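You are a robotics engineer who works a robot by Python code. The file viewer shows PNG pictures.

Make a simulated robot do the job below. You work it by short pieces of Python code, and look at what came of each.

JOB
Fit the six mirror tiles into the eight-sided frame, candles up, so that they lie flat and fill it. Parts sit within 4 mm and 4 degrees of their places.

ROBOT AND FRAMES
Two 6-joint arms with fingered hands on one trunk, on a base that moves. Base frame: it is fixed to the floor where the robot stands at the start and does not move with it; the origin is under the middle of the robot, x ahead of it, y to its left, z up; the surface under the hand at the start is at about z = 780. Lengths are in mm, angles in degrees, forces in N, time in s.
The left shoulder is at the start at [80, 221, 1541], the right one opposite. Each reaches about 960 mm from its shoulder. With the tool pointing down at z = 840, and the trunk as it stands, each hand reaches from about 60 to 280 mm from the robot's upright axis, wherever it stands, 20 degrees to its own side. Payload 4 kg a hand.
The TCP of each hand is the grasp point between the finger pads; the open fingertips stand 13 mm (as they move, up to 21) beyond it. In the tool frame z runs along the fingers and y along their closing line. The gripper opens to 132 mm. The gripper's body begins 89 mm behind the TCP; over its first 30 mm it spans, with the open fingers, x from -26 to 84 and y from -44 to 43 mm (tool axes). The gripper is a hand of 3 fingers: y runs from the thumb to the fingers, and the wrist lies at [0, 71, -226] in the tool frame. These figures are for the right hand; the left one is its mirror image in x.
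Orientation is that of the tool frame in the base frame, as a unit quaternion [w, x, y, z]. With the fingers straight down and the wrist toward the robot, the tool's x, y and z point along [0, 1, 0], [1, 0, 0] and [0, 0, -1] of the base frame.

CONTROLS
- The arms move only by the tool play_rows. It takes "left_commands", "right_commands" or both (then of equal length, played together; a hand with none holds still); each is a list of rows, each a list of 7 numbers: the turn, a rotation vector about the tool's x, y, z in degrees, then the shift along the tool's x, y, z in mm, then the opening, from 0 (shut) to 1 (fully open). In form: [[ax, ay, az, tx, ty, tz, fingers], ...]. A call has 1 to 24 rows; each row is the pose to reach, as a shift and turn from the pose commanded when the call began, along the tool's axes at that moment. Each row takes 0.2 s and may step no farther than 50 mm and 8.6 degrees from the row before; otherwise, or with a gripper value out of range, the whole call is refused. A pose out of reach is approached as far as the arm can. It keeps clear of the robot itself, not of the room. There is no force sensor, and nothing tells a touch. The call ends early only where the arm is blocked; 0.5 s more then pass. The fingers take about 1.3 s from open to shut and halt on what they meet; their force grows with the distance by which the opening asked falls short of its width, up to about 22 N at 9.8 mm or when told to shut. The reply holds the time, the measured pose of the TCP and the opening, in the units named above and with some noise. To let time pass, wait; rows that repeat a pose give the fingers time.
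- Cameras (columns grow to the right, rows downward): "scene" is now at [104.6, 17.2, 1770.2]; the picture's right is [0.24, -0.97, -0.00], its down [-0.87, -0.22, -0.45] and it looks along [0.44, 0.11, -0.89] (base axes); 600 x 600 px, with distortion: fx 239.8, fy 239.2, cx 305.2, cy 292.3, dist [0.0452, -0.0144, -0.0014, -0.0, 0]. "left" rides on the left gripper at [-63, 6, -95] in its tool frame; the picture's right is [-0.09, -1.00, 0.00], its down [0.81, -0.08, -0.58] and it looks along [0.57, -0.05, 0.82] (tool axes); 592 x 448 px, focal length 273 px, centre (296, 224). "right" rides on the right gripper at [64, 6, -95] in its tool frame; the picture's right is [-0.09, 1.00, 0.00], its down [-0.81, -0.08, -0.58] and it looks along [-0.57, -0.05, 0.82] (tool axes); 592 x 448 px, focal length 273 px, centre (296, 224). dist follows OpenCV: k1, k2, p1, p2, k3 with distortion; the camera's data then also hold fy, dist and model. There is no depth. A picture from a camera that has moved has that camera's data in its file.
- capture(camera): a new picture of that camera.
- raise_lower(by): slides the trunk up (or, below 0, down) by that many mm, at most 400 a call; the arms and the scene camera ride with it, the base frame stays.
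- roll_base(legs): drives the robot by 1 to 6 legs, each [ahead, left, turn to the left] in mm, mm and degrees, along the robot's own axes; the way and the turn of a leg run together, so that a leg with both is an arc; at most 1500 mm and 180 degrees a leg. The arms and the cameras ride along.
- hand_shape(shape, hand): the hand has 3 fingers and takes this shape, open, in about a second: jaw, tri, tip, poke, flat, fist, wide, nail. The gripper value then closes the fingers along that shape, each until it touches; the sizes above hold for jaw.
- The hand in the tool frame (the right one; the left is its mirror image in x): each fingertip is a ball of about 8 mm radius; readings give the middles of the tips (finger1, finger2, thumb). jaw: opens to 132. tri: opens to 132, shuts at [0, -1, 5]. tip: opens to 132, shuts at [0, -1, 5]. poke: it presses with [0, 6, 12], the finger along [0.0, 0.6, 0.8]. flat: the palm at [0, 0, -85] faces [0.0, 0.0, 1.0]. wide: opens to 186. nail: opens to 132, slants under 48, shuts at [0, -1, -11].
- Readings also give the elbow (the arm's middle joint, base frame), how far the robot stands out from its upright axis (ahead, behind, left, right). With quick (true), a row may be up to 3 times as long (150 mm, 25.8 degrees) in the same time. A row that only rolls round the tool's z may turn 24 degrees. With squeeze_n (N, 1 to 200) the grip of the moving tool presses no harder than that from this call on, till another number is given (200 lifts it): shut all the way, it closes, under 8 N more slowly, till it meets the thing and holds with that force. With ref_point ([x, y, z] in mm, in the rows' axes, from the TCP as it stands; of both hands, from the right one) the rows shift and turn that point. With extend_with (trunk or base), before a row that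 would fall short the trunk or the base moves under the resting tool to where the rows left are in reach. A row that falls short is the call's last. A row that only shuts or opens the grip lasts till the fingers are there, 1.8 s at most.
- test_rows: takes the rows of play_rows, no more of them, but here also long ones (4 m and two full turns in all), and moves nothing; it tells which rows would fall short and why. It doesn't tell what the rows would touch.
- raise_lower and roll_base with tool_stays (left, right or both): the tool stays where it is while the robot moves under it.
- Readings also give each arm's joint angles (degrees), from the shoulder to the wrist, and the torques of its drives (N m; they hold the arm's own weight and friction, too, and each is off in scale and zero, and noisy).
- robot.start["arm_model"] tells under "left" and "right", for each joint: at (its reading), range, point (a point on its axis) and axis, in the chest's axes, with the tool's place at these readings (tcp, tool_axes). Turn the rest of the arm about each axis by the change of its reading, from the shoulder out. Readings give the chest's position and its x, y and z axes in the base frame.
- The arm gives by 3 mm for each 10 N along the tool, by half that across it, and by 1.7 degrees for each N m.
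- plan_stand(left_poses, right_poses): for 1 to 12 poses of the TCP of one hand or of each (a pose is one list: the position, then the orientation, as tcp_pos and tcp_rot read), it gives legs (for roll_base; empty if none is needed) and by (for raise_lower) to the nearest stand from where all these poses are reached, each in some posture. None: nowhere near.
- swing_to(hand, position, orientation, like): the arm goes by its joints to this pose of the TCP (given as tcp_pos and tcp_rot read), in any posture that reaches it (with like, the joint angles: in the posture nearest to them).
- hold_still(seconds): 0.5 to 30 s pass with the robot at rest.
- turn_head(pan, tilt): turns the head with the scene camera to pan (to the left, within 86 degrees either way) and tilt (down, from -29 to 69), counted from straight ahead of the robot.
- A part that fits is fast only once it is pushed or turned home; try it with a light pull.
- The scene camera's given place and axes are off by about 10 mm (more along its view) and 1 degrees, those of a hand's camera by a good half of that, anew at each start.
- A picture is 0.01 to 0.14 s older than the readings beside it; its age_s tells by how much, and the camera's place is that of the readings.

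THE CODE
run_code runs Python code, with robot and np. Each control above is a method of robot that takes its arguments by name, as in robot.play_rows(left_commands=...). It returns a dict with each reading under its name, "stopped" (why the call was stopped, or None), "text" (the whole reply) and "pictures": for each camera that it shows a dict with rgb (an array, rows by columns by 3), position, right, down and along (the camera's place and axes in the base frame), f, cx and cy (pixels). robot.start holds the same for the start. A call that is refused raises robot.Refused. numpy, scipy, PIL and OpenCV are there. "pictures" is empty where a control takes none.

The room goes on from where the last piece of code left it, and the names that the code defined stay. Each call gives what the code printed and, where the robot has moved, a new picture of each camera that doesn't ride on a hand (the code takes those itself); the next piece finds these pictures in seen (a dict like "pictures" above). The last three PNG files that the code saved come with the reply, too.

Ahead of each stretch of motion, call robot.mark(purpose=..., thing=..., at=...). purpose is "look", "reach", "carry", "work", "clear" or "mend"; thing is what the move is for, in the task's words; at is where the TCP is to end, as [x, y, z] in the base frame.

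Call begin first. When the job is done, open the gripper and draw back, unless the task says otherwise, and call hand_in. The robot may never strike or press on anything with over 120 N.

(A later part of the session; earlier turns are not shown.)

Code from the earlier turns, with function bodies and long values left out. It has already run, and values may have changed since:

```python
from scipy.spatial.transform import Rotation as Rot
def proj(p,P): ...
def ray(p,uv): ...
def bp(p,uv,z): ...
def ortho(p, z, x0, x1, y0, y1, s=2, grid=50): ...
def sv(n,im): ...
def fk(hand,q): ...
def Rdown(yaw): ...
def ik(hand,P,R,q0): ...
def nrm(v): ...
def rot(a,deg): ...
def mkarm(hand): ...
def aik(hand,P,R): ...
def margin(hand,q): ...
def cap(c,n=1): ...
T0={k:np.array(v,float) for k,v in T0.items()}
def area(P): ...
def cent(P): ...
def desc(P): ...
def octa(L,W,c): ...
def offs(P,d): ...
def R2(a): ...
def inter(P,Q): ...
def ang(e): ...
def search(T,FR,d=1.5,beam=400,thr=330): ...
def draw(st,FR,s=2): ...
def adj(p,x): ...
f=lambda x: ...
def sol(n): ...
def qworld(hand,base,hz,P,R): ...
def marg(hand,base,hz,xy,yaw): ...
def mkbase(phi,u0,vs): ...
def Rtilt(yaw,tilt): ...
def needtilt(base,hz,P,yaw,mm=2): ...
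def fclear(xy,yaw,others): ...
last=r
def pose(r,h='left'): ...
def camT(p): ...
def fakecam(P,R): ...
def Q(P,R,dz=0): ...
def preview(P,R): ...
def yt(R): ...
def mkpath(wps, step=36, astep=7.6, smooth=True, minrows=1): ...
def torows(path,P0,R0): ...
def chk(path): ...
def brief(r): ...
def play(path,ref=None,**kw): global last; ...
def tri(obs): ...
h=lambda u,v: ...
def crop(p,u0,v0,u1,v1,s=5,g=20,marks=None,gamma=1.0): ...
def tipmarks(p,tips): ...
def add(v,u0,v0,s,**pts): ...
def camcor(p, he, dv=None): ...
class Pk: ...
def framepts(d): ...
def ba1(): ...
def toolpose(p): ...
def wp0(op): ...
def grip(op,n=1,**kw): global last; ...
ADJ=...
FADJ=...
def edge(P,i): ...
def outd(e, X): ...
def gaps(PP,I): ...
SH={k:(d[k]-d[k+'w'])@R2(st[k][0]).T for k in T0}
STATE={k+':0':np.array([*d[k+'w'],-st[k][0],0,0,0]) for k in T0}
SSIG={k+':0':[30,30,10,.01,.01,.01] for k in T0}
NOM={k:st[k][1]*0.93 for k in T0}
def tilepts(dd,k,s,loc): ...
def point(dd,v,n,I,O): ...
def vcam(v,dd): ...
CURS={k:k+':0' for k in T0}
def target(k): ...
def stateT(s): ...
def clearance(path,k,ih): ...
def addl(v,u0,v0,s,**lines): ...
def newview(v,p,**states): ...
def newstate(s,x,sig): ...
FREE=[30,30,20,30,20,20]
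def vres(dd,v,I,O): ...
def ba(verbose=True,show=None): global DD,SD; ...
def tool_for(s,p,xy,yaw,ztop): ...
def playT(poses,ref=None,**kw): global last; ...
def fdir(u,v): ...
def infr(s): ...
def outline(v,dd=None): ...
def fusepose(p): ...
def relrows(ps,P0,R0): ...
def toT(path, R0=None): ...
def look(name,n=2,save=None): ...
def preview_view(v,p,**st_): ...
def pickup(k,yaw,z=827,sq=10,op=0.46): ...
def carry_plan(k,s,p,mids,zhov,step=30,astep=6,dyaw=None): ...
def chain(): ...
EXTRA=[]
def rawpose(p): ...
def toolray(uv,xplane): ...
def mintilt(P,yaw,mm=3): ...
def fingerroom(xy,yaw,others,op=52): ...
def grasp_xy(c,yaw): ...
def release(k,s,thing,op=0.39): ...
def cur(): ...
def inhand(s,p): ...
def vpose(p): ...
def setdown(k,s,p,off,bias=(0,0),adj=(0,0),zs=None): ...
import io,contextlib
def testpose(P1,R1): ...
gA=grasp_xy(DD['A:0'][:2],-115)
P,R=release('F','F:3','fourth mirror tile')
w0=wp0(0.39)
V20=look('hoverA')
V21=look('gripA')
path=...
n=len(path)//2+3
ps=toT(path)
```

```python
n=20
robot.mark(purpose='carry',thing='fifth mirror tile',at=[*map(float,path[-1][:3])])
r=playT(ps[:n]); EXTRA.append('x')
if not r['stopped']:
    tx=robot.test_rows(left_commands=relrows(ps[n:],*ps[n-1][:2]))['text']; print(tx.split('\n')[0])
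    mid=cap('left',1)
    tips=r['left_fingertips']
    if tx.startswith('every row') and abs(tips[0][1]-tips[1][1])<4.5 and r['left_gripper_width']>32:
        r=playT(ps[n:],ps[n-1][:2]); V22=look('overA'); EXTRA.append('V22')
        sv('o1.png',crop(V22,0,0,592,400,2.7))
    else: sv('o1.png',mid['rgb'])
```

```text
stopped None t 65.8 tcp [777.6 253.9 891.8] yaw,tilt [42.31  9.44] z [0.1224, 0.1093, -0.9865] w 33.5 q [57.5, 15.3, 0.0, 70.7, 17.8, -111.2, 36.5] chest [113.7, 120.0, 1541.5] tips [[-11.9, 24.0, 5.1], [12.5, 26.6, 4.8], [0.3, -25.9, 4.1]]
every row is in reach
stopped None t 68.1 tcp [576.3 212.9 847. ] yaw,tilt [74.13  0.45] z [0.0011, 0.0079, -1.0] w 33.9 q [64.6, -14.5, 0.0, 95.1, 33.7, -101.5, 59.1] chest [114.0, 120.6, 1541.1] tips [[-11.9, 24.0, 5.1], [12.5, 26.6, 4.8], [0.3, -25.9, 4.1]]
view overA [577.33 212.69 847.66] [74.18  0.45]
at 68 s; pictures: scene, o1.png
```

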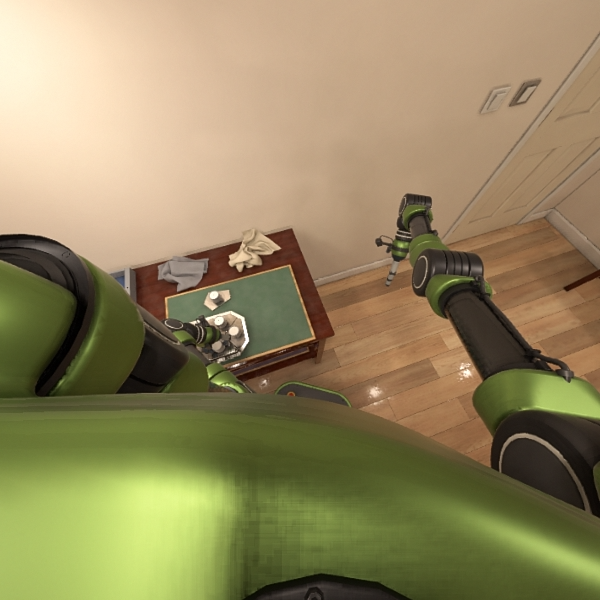

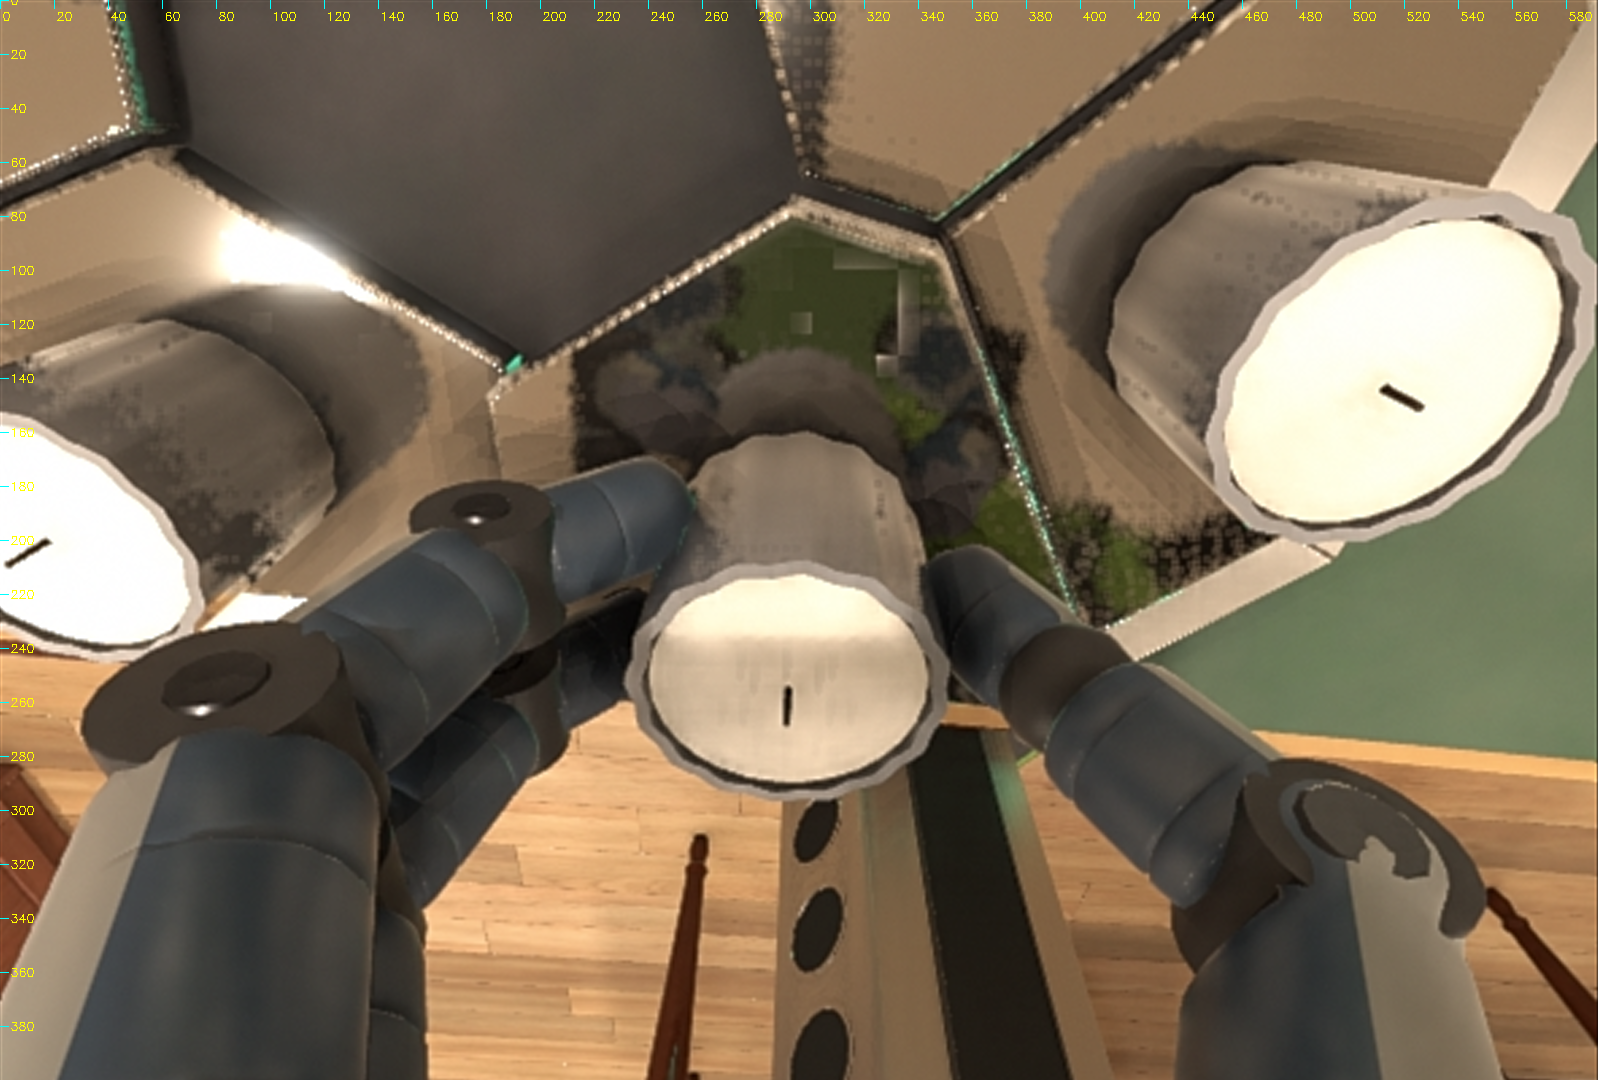

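```python
sv('o1.png',crop(V22,270,0,510,265,4.5))
sv('o2.png',crop(V22,0,0,240,220,4.5))
```

```text
at 68 s; pictures: o1.png, o2.png
```

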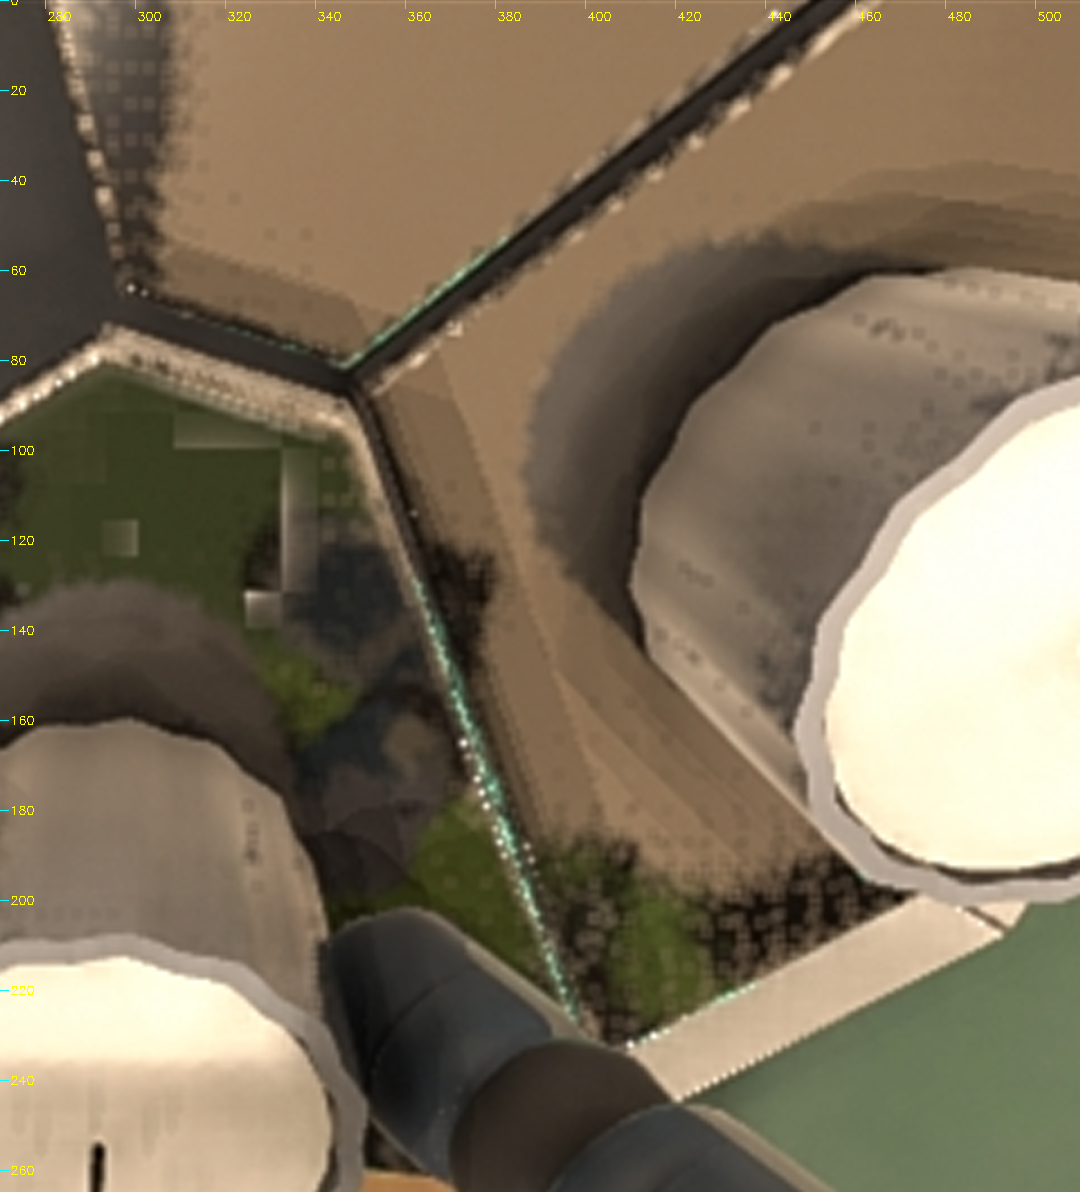

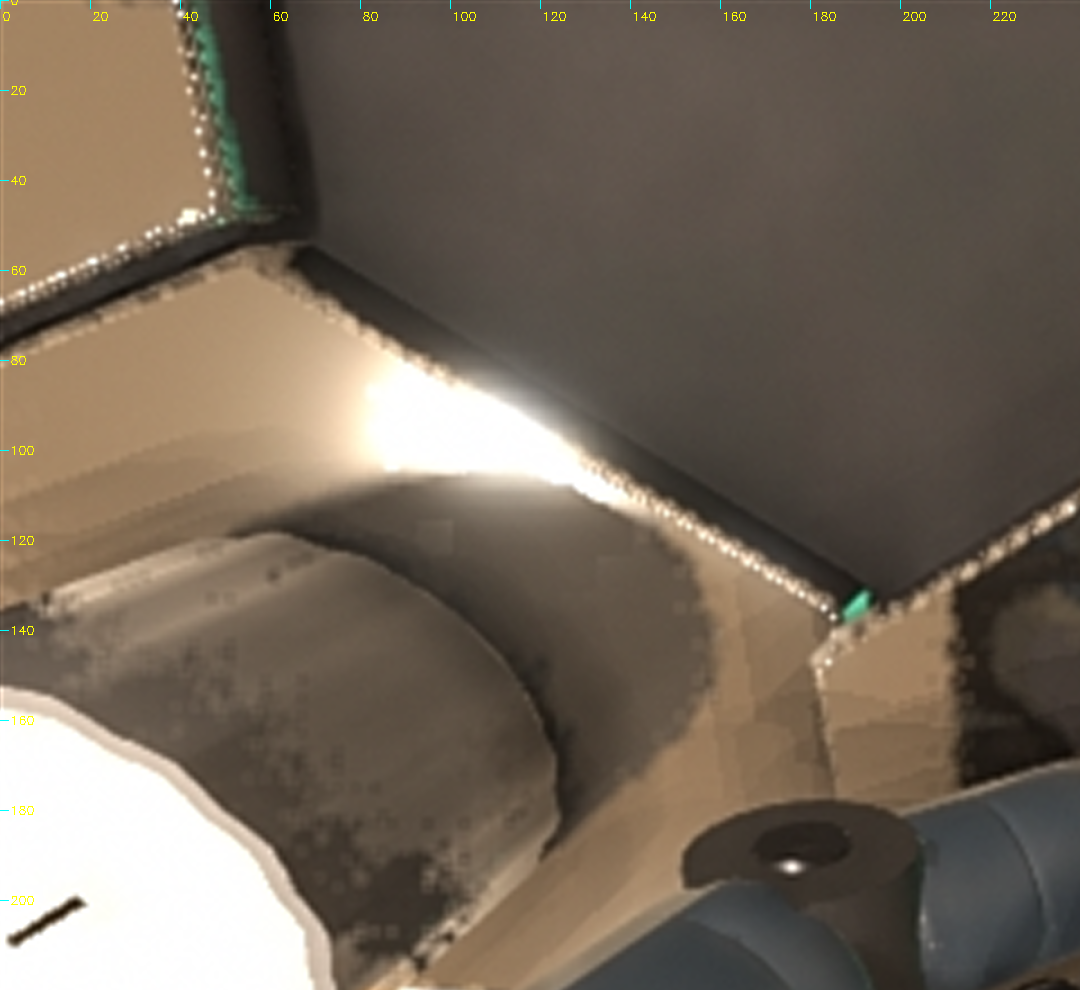

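```python
newstate('A:2',[575,214,-17.8,22,0,0],FREE); newview('V22',V22,A='A:2')
add('V22',270,0,4.5,A3=(108,337),A2=(358,413),Aw=(98,1144),C1=(119,295),C2=(345,368),D0=(364,390),o6=(1008,936))
addl('V22',270,0,4.5,A1_A2=[(578,1022),(420,590)],C0_C1=[(54,3)],C2_C3=[(812,3)],D4_D0=[(855,3)],i5_i6=[(625,1046),(915,895)],o5_o6=[(680,1100)])
add('V22',0,0,4.5,E1=(222,221),F1=(246,245),F0=(845,615),A4=(811,660),Fw=(82,902))
addl('V22',0,0,4.5,E1_E2=[(188,3)],E0_E1=[(3,312)],F1_F2=[(3,347)],A4_A5=[(836,798)],A3_A4=[(1075,490)])
add('V22',0,0,2.7,Dw=(1382,389)); addl('V22',0,0,2.7,i6_i7=[(1490,187)],o6_o7=[(1560,205)])
ba(show=['V22']); 
for s in ['A:2']+[CURS[k] for k in 'CDEF']: infr(s)
print(inhand('A:2',V22), SD['A:2'])
def placed(k):
    f=DD['fr']; x=DD[CURS[k]]; return (SH[k]@R2(x[2]).T+x[:2]-f[:2])@R2(f[2])
def room(k,du,dv,da,others):
    PP={j:(placed(j) if j in others else SH[j]+NOM[j]) for j in T0}; PP[k]=SH[k]@R2(da).T+NOM[k]+[du,dv]
    gt,gf=gaps(PP,octa(*DD['fr'][3:6])); out={}
    for (a,i,b,j),g in zip(ADJ,gt):
        if k in(a,b) and (a in others or b in others): out[a+b]=g
    for (a,i,j),g in zip(FADJ,gf):
        if a==k: out['wall%d'%j]=g
    return out
from scipy.optimize import minimize
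def bestroom(k,others):
    f=lambda x: np.log(np.exp(-3*np.concatenate(list(room(k,*x,others).values()))).sum())
    x=minimize(f,np.zeros(3)).x; print('best',x,room(k,*x,others)); return x
xA=bestroom('A','CDEF')
b=io.StringIO()
with contextlib.redirect_stdout(b): chain()
print('\n'.join(b.getvalue().split('\n')[-7:]))
```

```text
V22 rms 0.52 [('E1', [1.6, -0.2])] [('C0_C1', -1.2), ('i6_i7', 1.6)] [-0.35, 0.16, -0.38, 0.04, 0.05, 0.14]
he [ 0.84 -3.21  4.53 -0.2  -0.66  0.77] [0.26 0.96 1.26 0.04 0.04 0.05]
z [802.23 806.55  39.15   8.59 798.67] [1.6  1.61 0.1  0.11 1.62]
fr [635.63 233.71 -17.89 271.29 177.34  40.41  12.98] [0.19 0.21 0.06 0.32 0.23 0.07 0.05]
gap [1.98 1.27] [0.29 0.24]
it 2 cost 298.4
A:2 off nominal (u,v,yaw) [0.73 0.11] 0.37 bottom over floor 16.29 tilt [-0.81 -1.26]
C:f off nominal (u,v,yaw) [-0.03 -0.11] -0.03 bottom over floor 0.83 tilt [-0.28  0.33]
D:4 off nominal (u,v,yaw) [-0.05 -0.55] 0.05 bottom over floor 0.62 tilt [ 0. -0.]
E:f off nominal (u,v,yaw) [-0.14  0.1 ] -0.34 bottom over floor 0.98 tilt [0.08 0.19]
F:f off nominal (u,v,yaw) [-0.46  0.56] -0.35 bottom over floor 0.88 tilt [-0.05 -0.17]
(array([ 1.1 ,  0.72, 23.75]), array([[-1.  , -0.03,  0.02],
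       [-0.03,  1.  ,  0.02],
       [-0.03,  0.01, -1.  ]])) [0.38 0.34 0.26 0.91 0.4  1.41]
best [0.43 0.62 0.08] {'DA': array([2.69, 2.72]), 'CA': array([1.59, 1.74]), 'AF': array([2.24, 1.79]), 'wall5': array([2.  , 2.08]), 'wall4': array([1.69, 1.79])}
V17 [-2.03  2.05 -0.48] [0.26 0.02 0.14]
V18 [-1.66  0.54 -0.45] [-0.07  0.07  0.12]
V19 [-1.53  1.2   0.7 ] [ 0.24 -0.05  0.28]
V20 [-0.41  0.65  1.95] [ 0.05 -0.02 -0.05]
V21 [-1.91  0.66  0.35] [-0.18  0.11  0.17]
V22 [-1.16  0.33  1.23] [ 0.25 -0.02  0.18]
at 68 s; pictures: none, as the robot has not moved
```

```python
r=setdown('A','A:2',V22,(0,0),bias=(-0.1,0.3),adj=(0.4,0.55),zs=[(0,12.5),(0,9.5),(0,7),(0,5)]); V23=look('inA'); EXTRA.append('V23')
sv('o1.png',crop(V23,150,30,450,290,4.5))
newstate('A:3',[*(target('A')[0]+fdir(.4,.55)),-17.9,10.8,0,0],FREE); preview_view('V23',V23,A='A:3')
sv('o2.png',crop(V23,0,0,592,300,2.5))
```

```text
to [577.41 212.73 836.75] [73.8  0.9] 15
stopped None t 69.2 tcp [576.2 211.3 836.2] yaw,tilt [73.68  0.78] z [-0.0136, 0.0181, -0.9997] w 33.9 q [63.7, -13.6, 0.0, 92.2, 32.9, -100.3, 58.9] chest [113.5, 120.5, 1541.1] tips [[-11.9, 24.0, 5.1], [12.5, 26.6, 4.8], [0.3, -25.9, 4.1]]
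view inA [576.78 212.19 836.14] [73.65  0.83]
at 69 s; pictures: scene, o1.png, o2.png
```

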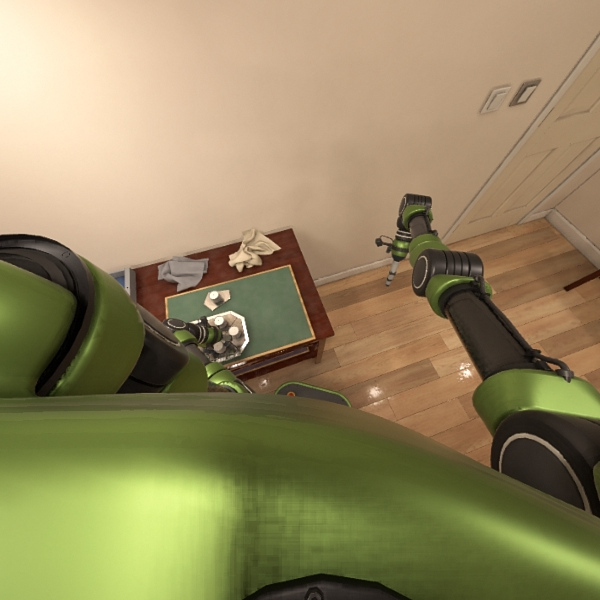

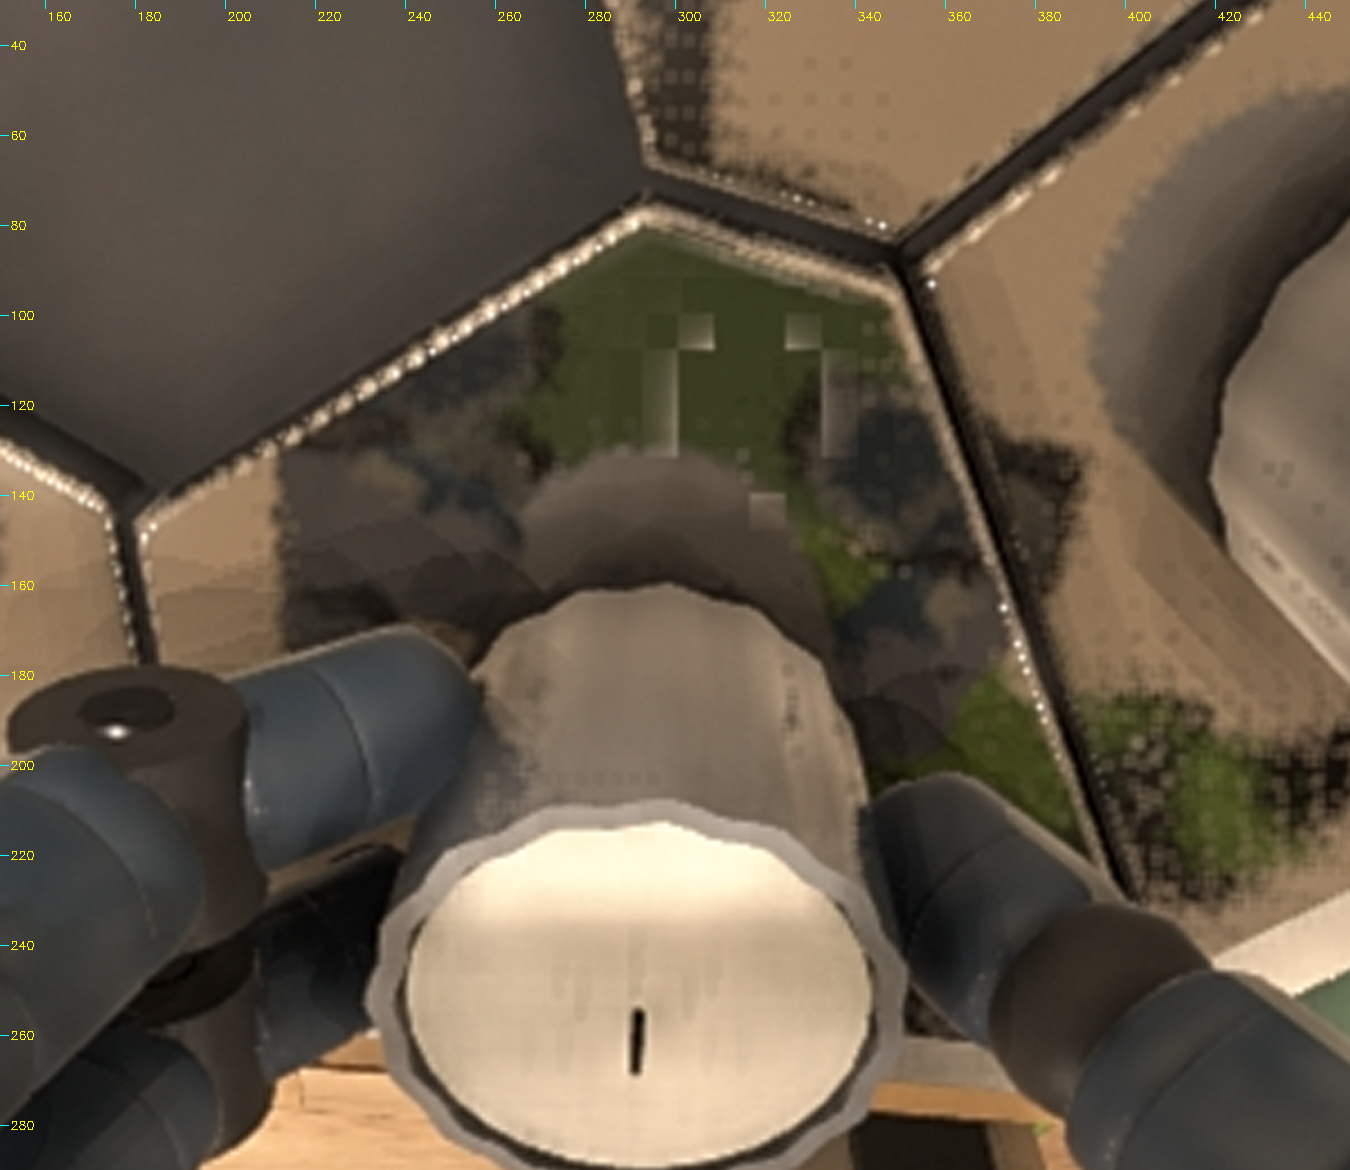

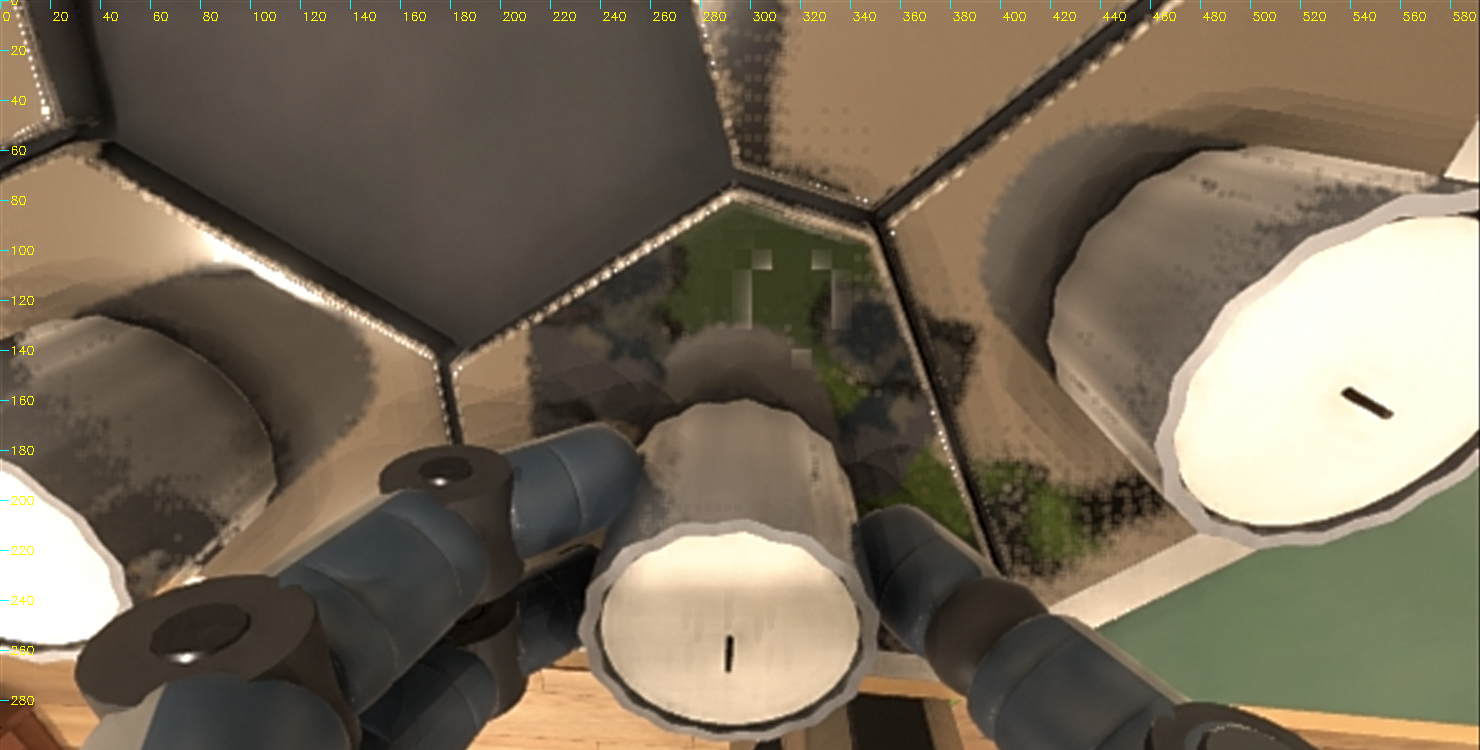

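```python
add('V23',150,30,4.5,A3=(647,202),A2=(897,280),A4=(136,523),Aw=(638,1009),C1=(645,166),C2=(895,241),D0=(919,268),F0=(114,504))
addl('V23',150,30,4.5,A1_A2=[(1113,885)],A4_A5=[(159,660)],F5_F0=[(137,660)],D0_D1=[(1140,895)],i5_i6=[(1215,963),(1347,891)],o5_o6=[(1297,995)],o4_o5=[(910,1079),(1015,1088)],F0_F1=[(3,437)])
add('V23',0,0,2.5,Dw=(1344,391),F1=(72,143),E1=(55,124)); addl('V23',0,0,2.5,C0_C1=[(694,3)],C2_C3=[(1137,3)],D4_D0=[(1165,3)])
ba(show=['V23']); infr('A:3')
r=setdown('A','A:3',V23,(0,0),adj=(-0.1,0.1),zs=[(0,2.5),(0,0.6),(0,-0.8)]); V24=look('setA'); EXTRA.append('V24')
sv('o1.png',crop(V24,0,0,592,300,2.7))
```

```text
V23 rms 0.62 [] [('F5_F0', -1.2), ('i5_i6', 2.2), ('o4_o5', -1.0)] [-0.4, 0.04, -0.53, 0.05, 0.03, 0.13]
he [ 0.91 -3.15  4.51 -0.2  -0.67  0.76] [0.25 0.96 1.26 0.03 0.04 0.05]
z [802.35 806.71  39.12   8.58 798.83] [1.6  1.61 0.1  0.11 1.62]
fr [635.62 233.63 -17.89 271.33 177.25  40.37  12.96] [0.19 0.2  0.06 0.31 0.22 0.07 0.05]
gap [2.08 1.22] [0.29 0.23]
it 2 cost 321.8
A:3 off nominal (u,v,yaw) [-0.14 -0.32] -0.37 bottom over floor 4.23 tilt [-0.08 -0.77]
to [576.88 212.6  831.36] [74.   0.7] 16
stopped None t 70.0 tcp [578.1 212.6 832.5] yaw,tilt [74.25  0.63] z [-0.0335, 0.0208, -0.9992] w 33.8 q [63.5, -12.5, 0.0, 90.7, 32.8, -100.3, 59.9] chest [113.5, 120.5, 1541.1] tips [[-11.9, 24.0, 5.1], [12.5, 26.6, 4.8], [0.3, -25.9, 4.1]]
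view setA [578.2  212.7  832.49] [74.25  0.62]
at 70 s; pictures: scene, o1.png
```

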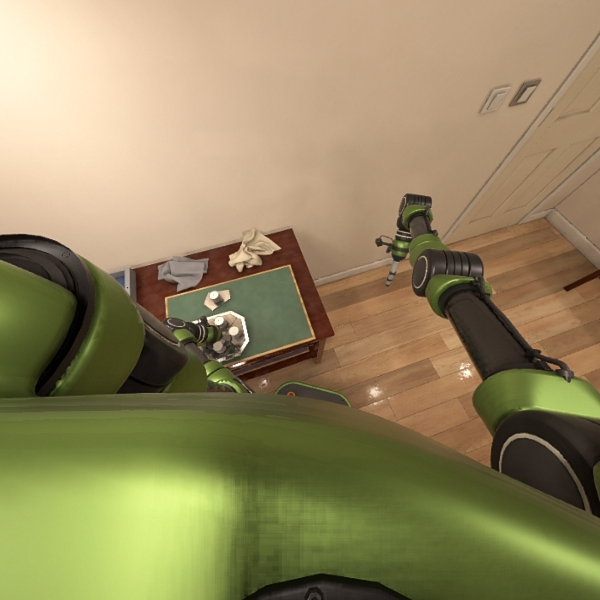

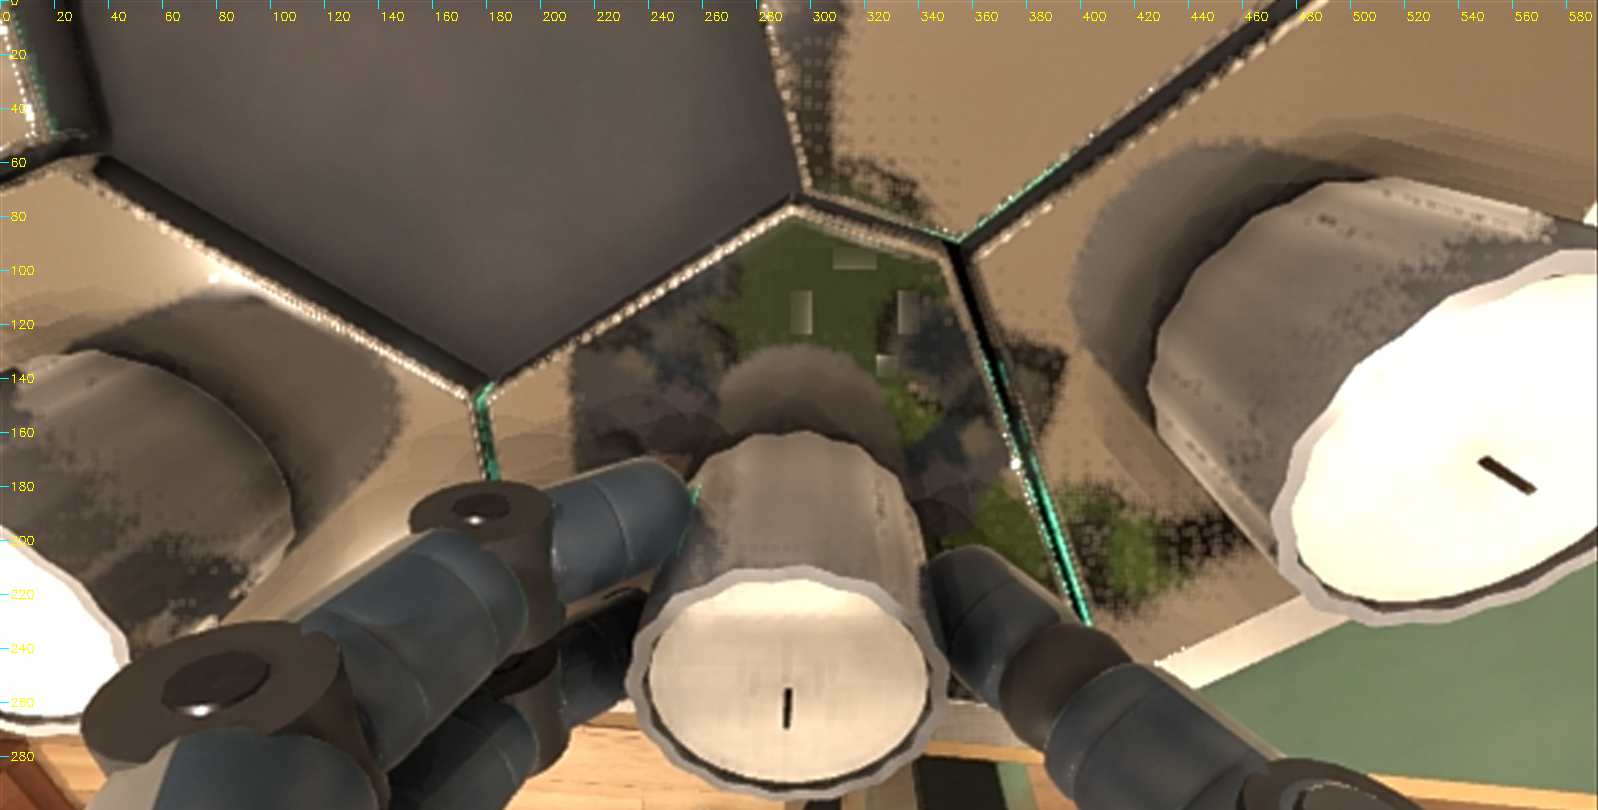

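```python
newstate('A:4',[*target('A')[0],-17.9,5.8,0,0],FREE); newview('V24',V24,A='A:4')
add('V24',0,0,2.7,A3=(793,202),A2=(947,250),A4=(485,398),Aw=(788,688),C1=(805,188),C2=(958,243),D0=(970,262),F0=(474,398),F1=(68,162),E1=(42,139),Dw=(1482,460))
addl('V24',0,0,2.7,A1_A2=[(1084,618)],A4_A5=[(498,478)],C0_C1=[(762,3)],C2_C3=[(1280,3)],D4_D0=[(1311,3)],o5_o6=[(1198,688),(1350,620)],E1_E2=[(10,3)])
ba(show=['V24']); infr('A:4'); CURS['A']='A:4'
xB=bestroom('B','ACDEF')
```

```text
V24 rms 0.7 [('C1', [0.6, 1.8]), ('D0', [0.2, -1.3]), ('E1', [2.0, 0.2])] [('E1_E2', 1.0)] [-0.03, 0.44, -0.03, 0.04, -0.02, 0.05]
he [ 0.9  -3.13  4.51 -0.2  -0.67  0.75] [0.25 0.96 1.25 0.03 0.04 0.05]
z [802.37 806.76  39.13   8.58 798.88] [1.6  1.6  0.1  0.11 1.61]
fr [635.63 233.6  -17.89 271.31 177.2   40.36  12.95] [0.19 0.2  0.06 0.31 0.22 0.07 0.05]
gap [2.06 1.23] [0.29 0.23]
it 3 cost 342.2
A:4 off nominal (u,v,yaw) [1.17 0.55] 0.6 bottom over floor 4.76 tilt [0.17 4.54]
best [-0.1   0.91  0.04] {'CB': array([2.77, 3.43]), 'BF': array([2.4, 2.1]), 'BA': array([0.96, 1.54]), 'BE': array([1.7 , 1.16]), 'wall0': array([1.21, 1.26])}
at 70 s; pictures: none, as the robot has not moved
```

```python
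t_,R_=inhand('A:1',V21); P,R=vpose(V24); Rw=R@R_; print('from grasp:',P+R@t_,np.degrees(Rot.from_matrix(Rw@rot([0,0,1],17.9)).as_rotvec()))
newstate('A:4',[*target('A')[0],-17.9,6.5,0.3,0.8],[30,30,10,.4,.6,.6])
ba(show=['V24']); infr('A:4'); xB=bestroom('B','ACDEF')
```

```text
from grasp: [576.26 215.18 809.44] [1.05 1.95 0.2 ]
V24 rms 0.75 [('C1', [0.6, 1.8]), ('D0', [0.2, -1.3]), ('E1', [2.0, 0.3])] [('A1_A2', 1.4)] [-0.05, 0.43, -0.09, 0.05, -0.03, 0.05]
he [ 0.88 -3.15  4.53 -0.2  -0.66  0.76] [0.25 0.96 1.25 0.03 0.04 0.05]
z [802.36 806.71  39.13   8.58 798.83] [1.6  1.6  0.1  0.11 1.61]
fr [635.63 233.61 -17.89 271.31 177.21  40.36  12.95] [0.19 0.2  0.06 0.31 0.22 0.07 0.05]
gap [2.06 1.22] [0.29 0.23]
it 2 cost 345.4
A:4 off nominal (u,v,yaw) [1.01 0.73] 0.56 bottom over floor 1.91 tilt [0.01 0.72]
best [-0.1   0.86  0.03] {'CB': array([2.72, 3.38]), 'BF': array([2.37, 2.08]), 'BA': array([0.97, 1.51]), 'BE': array([1.67, 1.16]), 'wall0': array([1.21, 1.25])}
at 70 s; pictures: none, as the robot has not moved
```

```python
r=setdown('A','A:4',V24,(0,0),adj=(-0.3,0.1),zs=[(0,0.8),(0,-0.3)]); V25=look('setA2'); EXTRA.append('V25')
sv('o1.png',crop(V25,0,0,592,300,2.7))
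```

```text
to [576.4  212.92 831.01] [73.7  0.8] 16
stopped None t 70.6 tcp [575.4 213.7 831.5] yaw,tilt [73.69  0.84] z [-0.0192, 0.0209, -0.9996] w 33.7 q [63.7, -13.2, 0.0, 91.2, 32.6, -100.0, 58.7] chest [113.6, 120.5, 1541.2] tips [[-11.9, 24.0, 5.1], [12.5, 26.6, 4.8], [0.3, -25.9, 4.1]]
view setA2 [576.22 213.32 831.65] [73.66  0.88]
at 71 s; pictures: scene, o1.png
```

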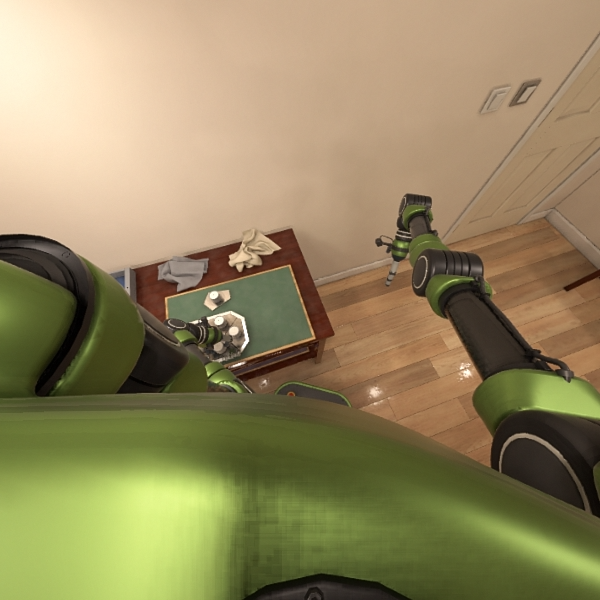

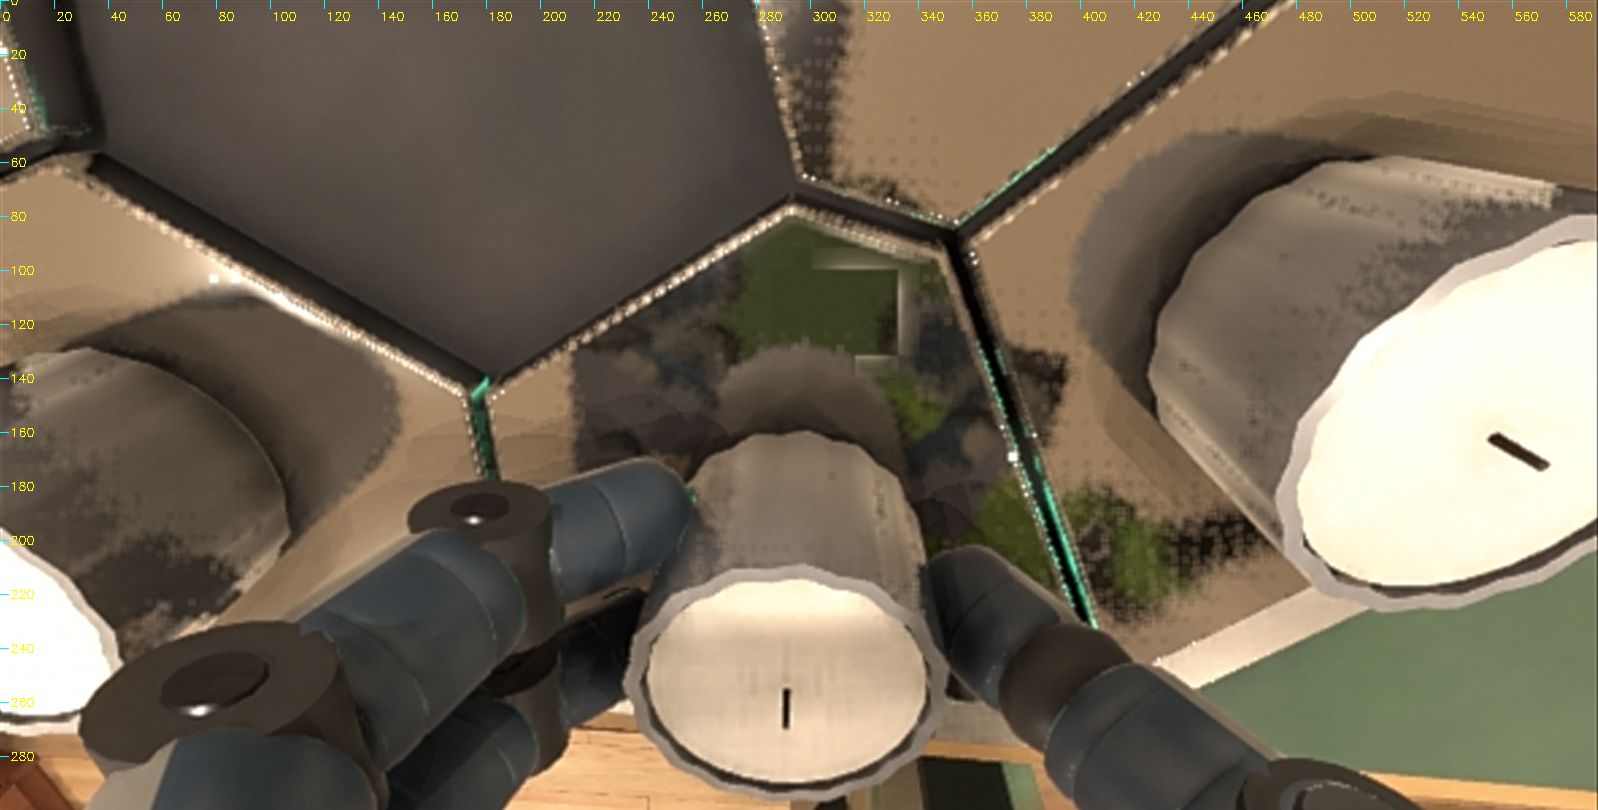

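```python
newstate('A:5',[*target('A')[0],-17.9,6.0,0,0],[30,30,10,.4,.5,.5]); newview('V25',V25,A='A:5')
add('V25',0,0,2.7,A3=(792,202),A2=(946,250),A4=(485,398),Aw=(787,688),C1=(799,181),C2=(957,228),D0=(968,244),F0=(470,396),F1=(62,163),Dw=(1491,437))
addl('V25',0,0,2.7,A1_A2=[(1083,618)],A4_A5=[(498,478)],C0_C1=[(757,3)],C2_C3=[(1255,3)],D4_D0=[(1283,3)],o5_o6=[(1200,688),(1375,610)])
ba(show=['V25']); infr('A:5')
P,R=release('A','A:5','fifth mirror tile'); w0=wp0(0.39)
STATE['A:f'][3]=5.9; SSIG['A:f']=[.8,.8,.5,.3,.3,.3]
gB=grasp_xy(DD['B:0'][:2],72)
path=mkpath([w0,(P[0],P[1],872,w0[3],0,0.39),(P[0]+28,P[1]-10,890,74,0,0.42),(*gB,890,72,0,0.5)],step=36,astep=8)
print(len(path),[round(margin('left',Q(w[:3],Rtilt(w[3],-w[4])))) for w in path])
robot.mark(purpose='reach',thing='sixth mirror tile',at=[*map(float,gB),890])
r=playT(toT(path,R)); V26=look('hoverB'); EXTRA.append('V26'); preview_view('V26',V26)
sv('o1.png',crop(V26,0,0,592,400,2.7))
```

```text
V25 rms 0.56 [('C2', [-0.3, 1.1]), ('F1', [-0.1, -1.0])] [('C2_C3', 1.1)] [0.31, -0.03, 0.02, 0.0, -0.02, -0.02]
he [ 0.88 -3.13  4.51 -0.2  -0.66  0.75] [0.24 0.96 1.25 0.03 0.04 0.05]
z [802.4  806.73  39.11   8.59 798.85] [1.6  1.6  0.1  0.11 1.61]
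fr [635.63 233.6  -17.89 271.35 177.21  40.36  12.96] [0.18 0.2  0.06 0.31 0.22 0.07 0.05]
gap [2.04 1.23] [0.29 0.23]
it 2 cost 359.9
A:5 off nominal (u,v,yaw) [-0.29  0.55] -0.03 bottom over floor 1.22 tilt [-0.09  0.04]
stopped None t 72.6 tcp [576.6 214.5 829. ] yaw,tilt [73.45  1.05] z [-0.0206, 0.0252, -0.9995] w 51.0 q [63.7, -13.0, 0.0, 90.7, 32.5, -99.7, 58.5] chest [113.2, 120.3, 1540.3] tips [[-11.9, 33.8, 4.7], [12.0, 33.6, 5.4], [0.0, -35.4, 4.9]]
9 [13, 10, 10, 12, 13, 15, 17, 19, 20]
stopped None t 74.9 tcp [791.4 128.8 886.5] yaw,tilt [72.17 -0.24] z [-0.0026, -0.0036, -1.0] w 65.5 q [48.0, 17.1, 0.0, 65.8, 38.4, -95.3, 72.5] chest [114.0, 119.3, 1541.8] tips [[-12.2, 41.2, 5.3], [11.9, 40.3, 4.6], [0.0, -42.7, 4.0]]
view hoverB [791.12 128.73 886.87] [72.18 -0.28]
at 75 s; pictures: scene, o1.png
```

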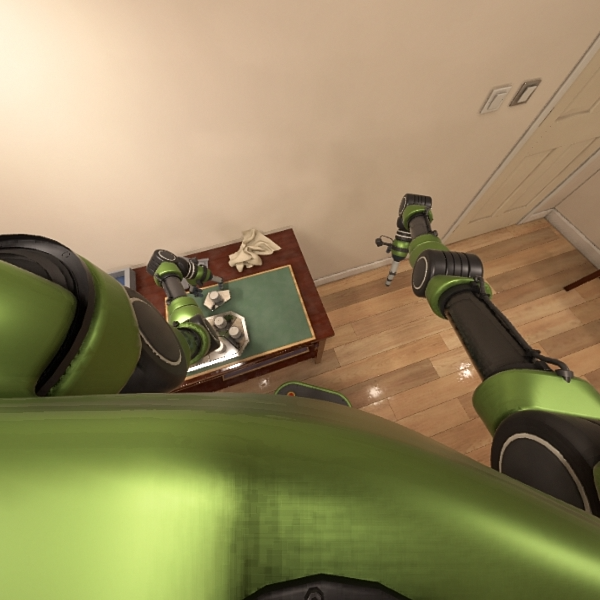

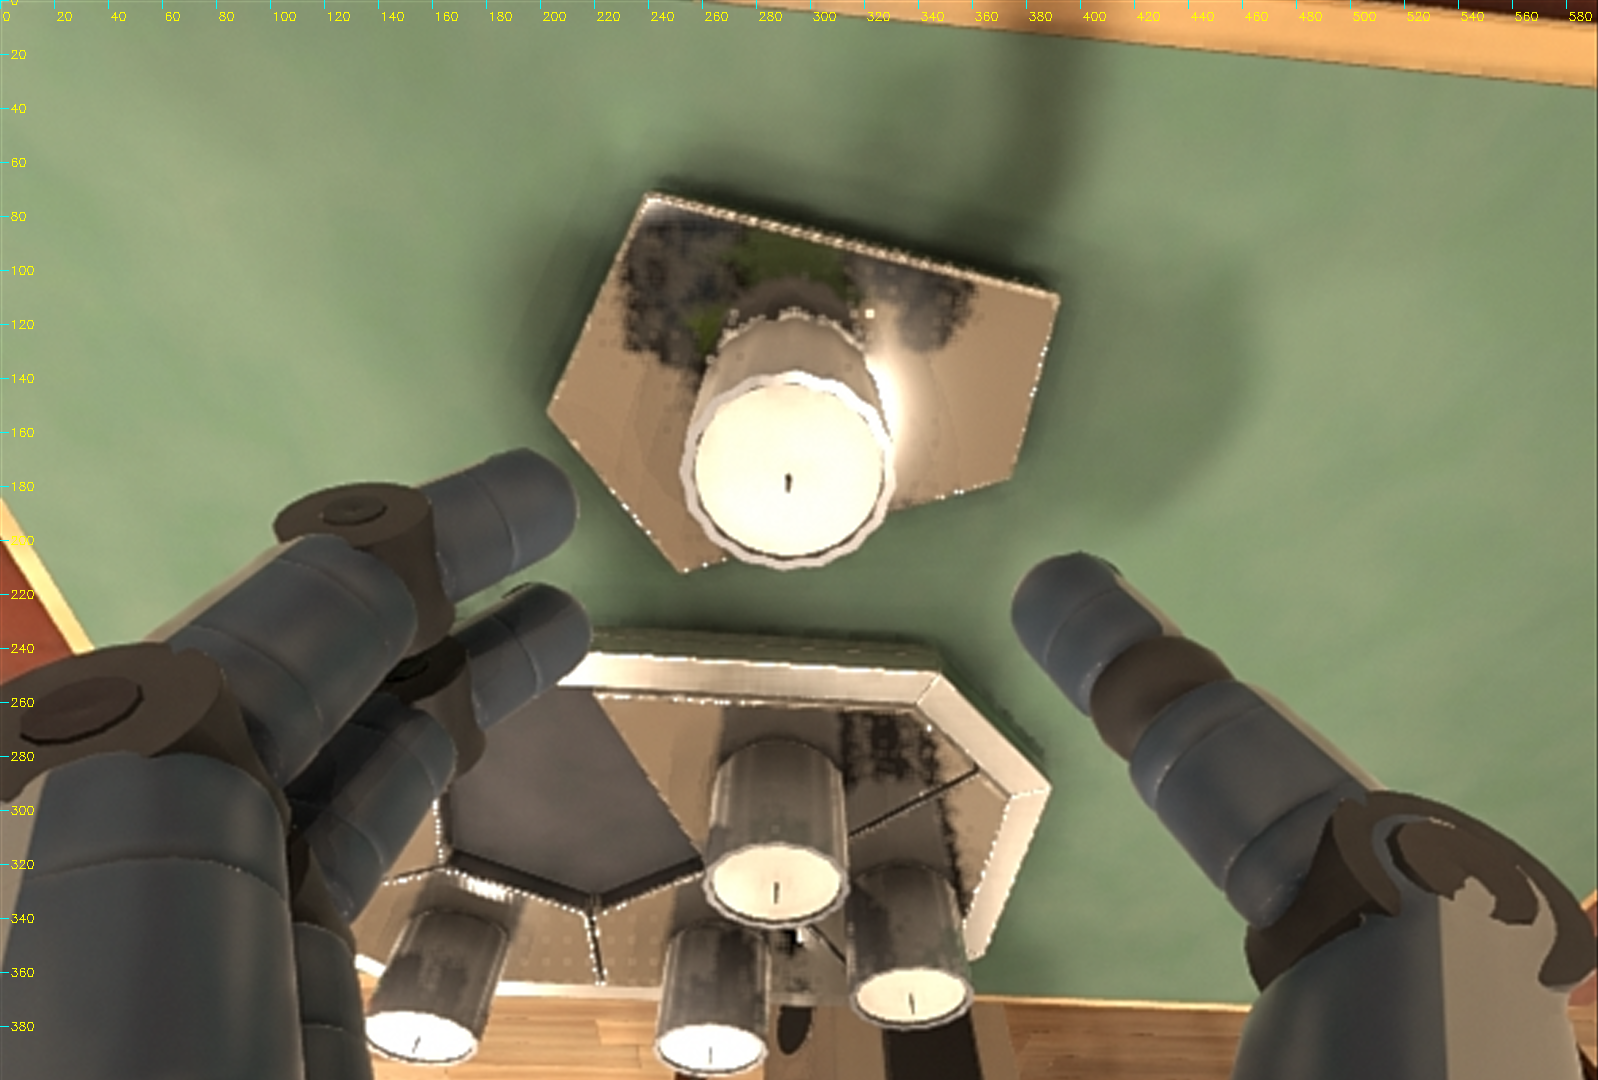

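```python
add('V26',0,0,2.7,B0=(647,191),B4=(1061,293),B3=(1012,477),B2=(683,574),B1=(546,412),Bw=(788,474),o0=(941,672),i0=(916,704),o7=(1052,789),i7=(1009,797),o6=(981,957),C0=(592,691),Cw=(777,883),Dw=(911,993),Aw=(711,1046),Fw=(419,1036),A4=(596,911),F0=(588,912),F1=(444,868))
ba(show=['V26'])
for k in 'ACDEF': infr(CURS[k])
xB=bestroom('B','ACDEF')
r=pickup('B',72); V27=look('gripB'); EXTRA.append('V27')
sv('o1.png',crop(V27,130,50,470,310,3.3))
```

```text
V26 rms 0.49 [('B2', [-1.4, -0.3])] [] [-0.37, -0.04, -0.08, 0.0, -0.01, -0.01]
he [ 0.86 -3.1   4.51 -0.19 -0.66  0.75] [0.24 0.95 1.24 0.03 0.04 0.05]
z [802.37 806.76  39.12   8.58 798.89] [1.59 1.59 0.1  0.11 1.6 ]
fr [635.62 233.65 -17.9  271.31 177.18  40.34  12.96] [0.18 0.19 0.06 0.3  0.21 0.07 0.05]
gap [1.94 1.28] [0.28 0.23]
it 2 cost 376.7
A:f off nominal (u,v,yaw) [ 0.19 -0.49] -0.39 bottom over floor 0.65 tilt [-0.18  0.12]
C:f off nominal (u,v,yaw) [ 0.01 -0.23] -0.3 bottom over floor 0.78 tilt [-0.42  0.43]
D:4 off nominal (u,v,yaw) [-0.23 -0.66] 0.09 bottom over floor 0.38 tilt [ 0. -0.]
E:f off nominal (u,v,yaw) [0.06 0.32] -0.29 bottom over floor 0.87 tilt [0.05 0.34]
F:f off nominal (u,v,yaw) [-0.6   1.11] -0.38 bottom over floor 0.54 tilt [ 0.18 -0.07]
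best [-0.62  0.34 -0.26] {'CB': array([2.66, 2.76]), 'BF': array([2.22, 2.22]), 'BA': array([1.82, 1.7 ]), 'BE': array([2.07, 1.91]), 'wall0': array([1.91, 1.68])}
stopped None t 78.3 tcp [792.8 129.8 828.8] yaw,tilt [71.7   0.32] z [-0.001, 0.0062, -1.0] w 34.1 q [47.8, 21.4, 0.0, 49.3, 37.8, -85.6, 64.7] chest [114.2, 119.2, 1541.8] tips [[-11.3, 25.2, 5.3], [12.4, 26.3, 5.9], [0.4, -26.4, 4.5]]
view gripB [792.28 130.11 828.11] [71.71  0.24]
at 78 s; pictures: scene, o1.png
```

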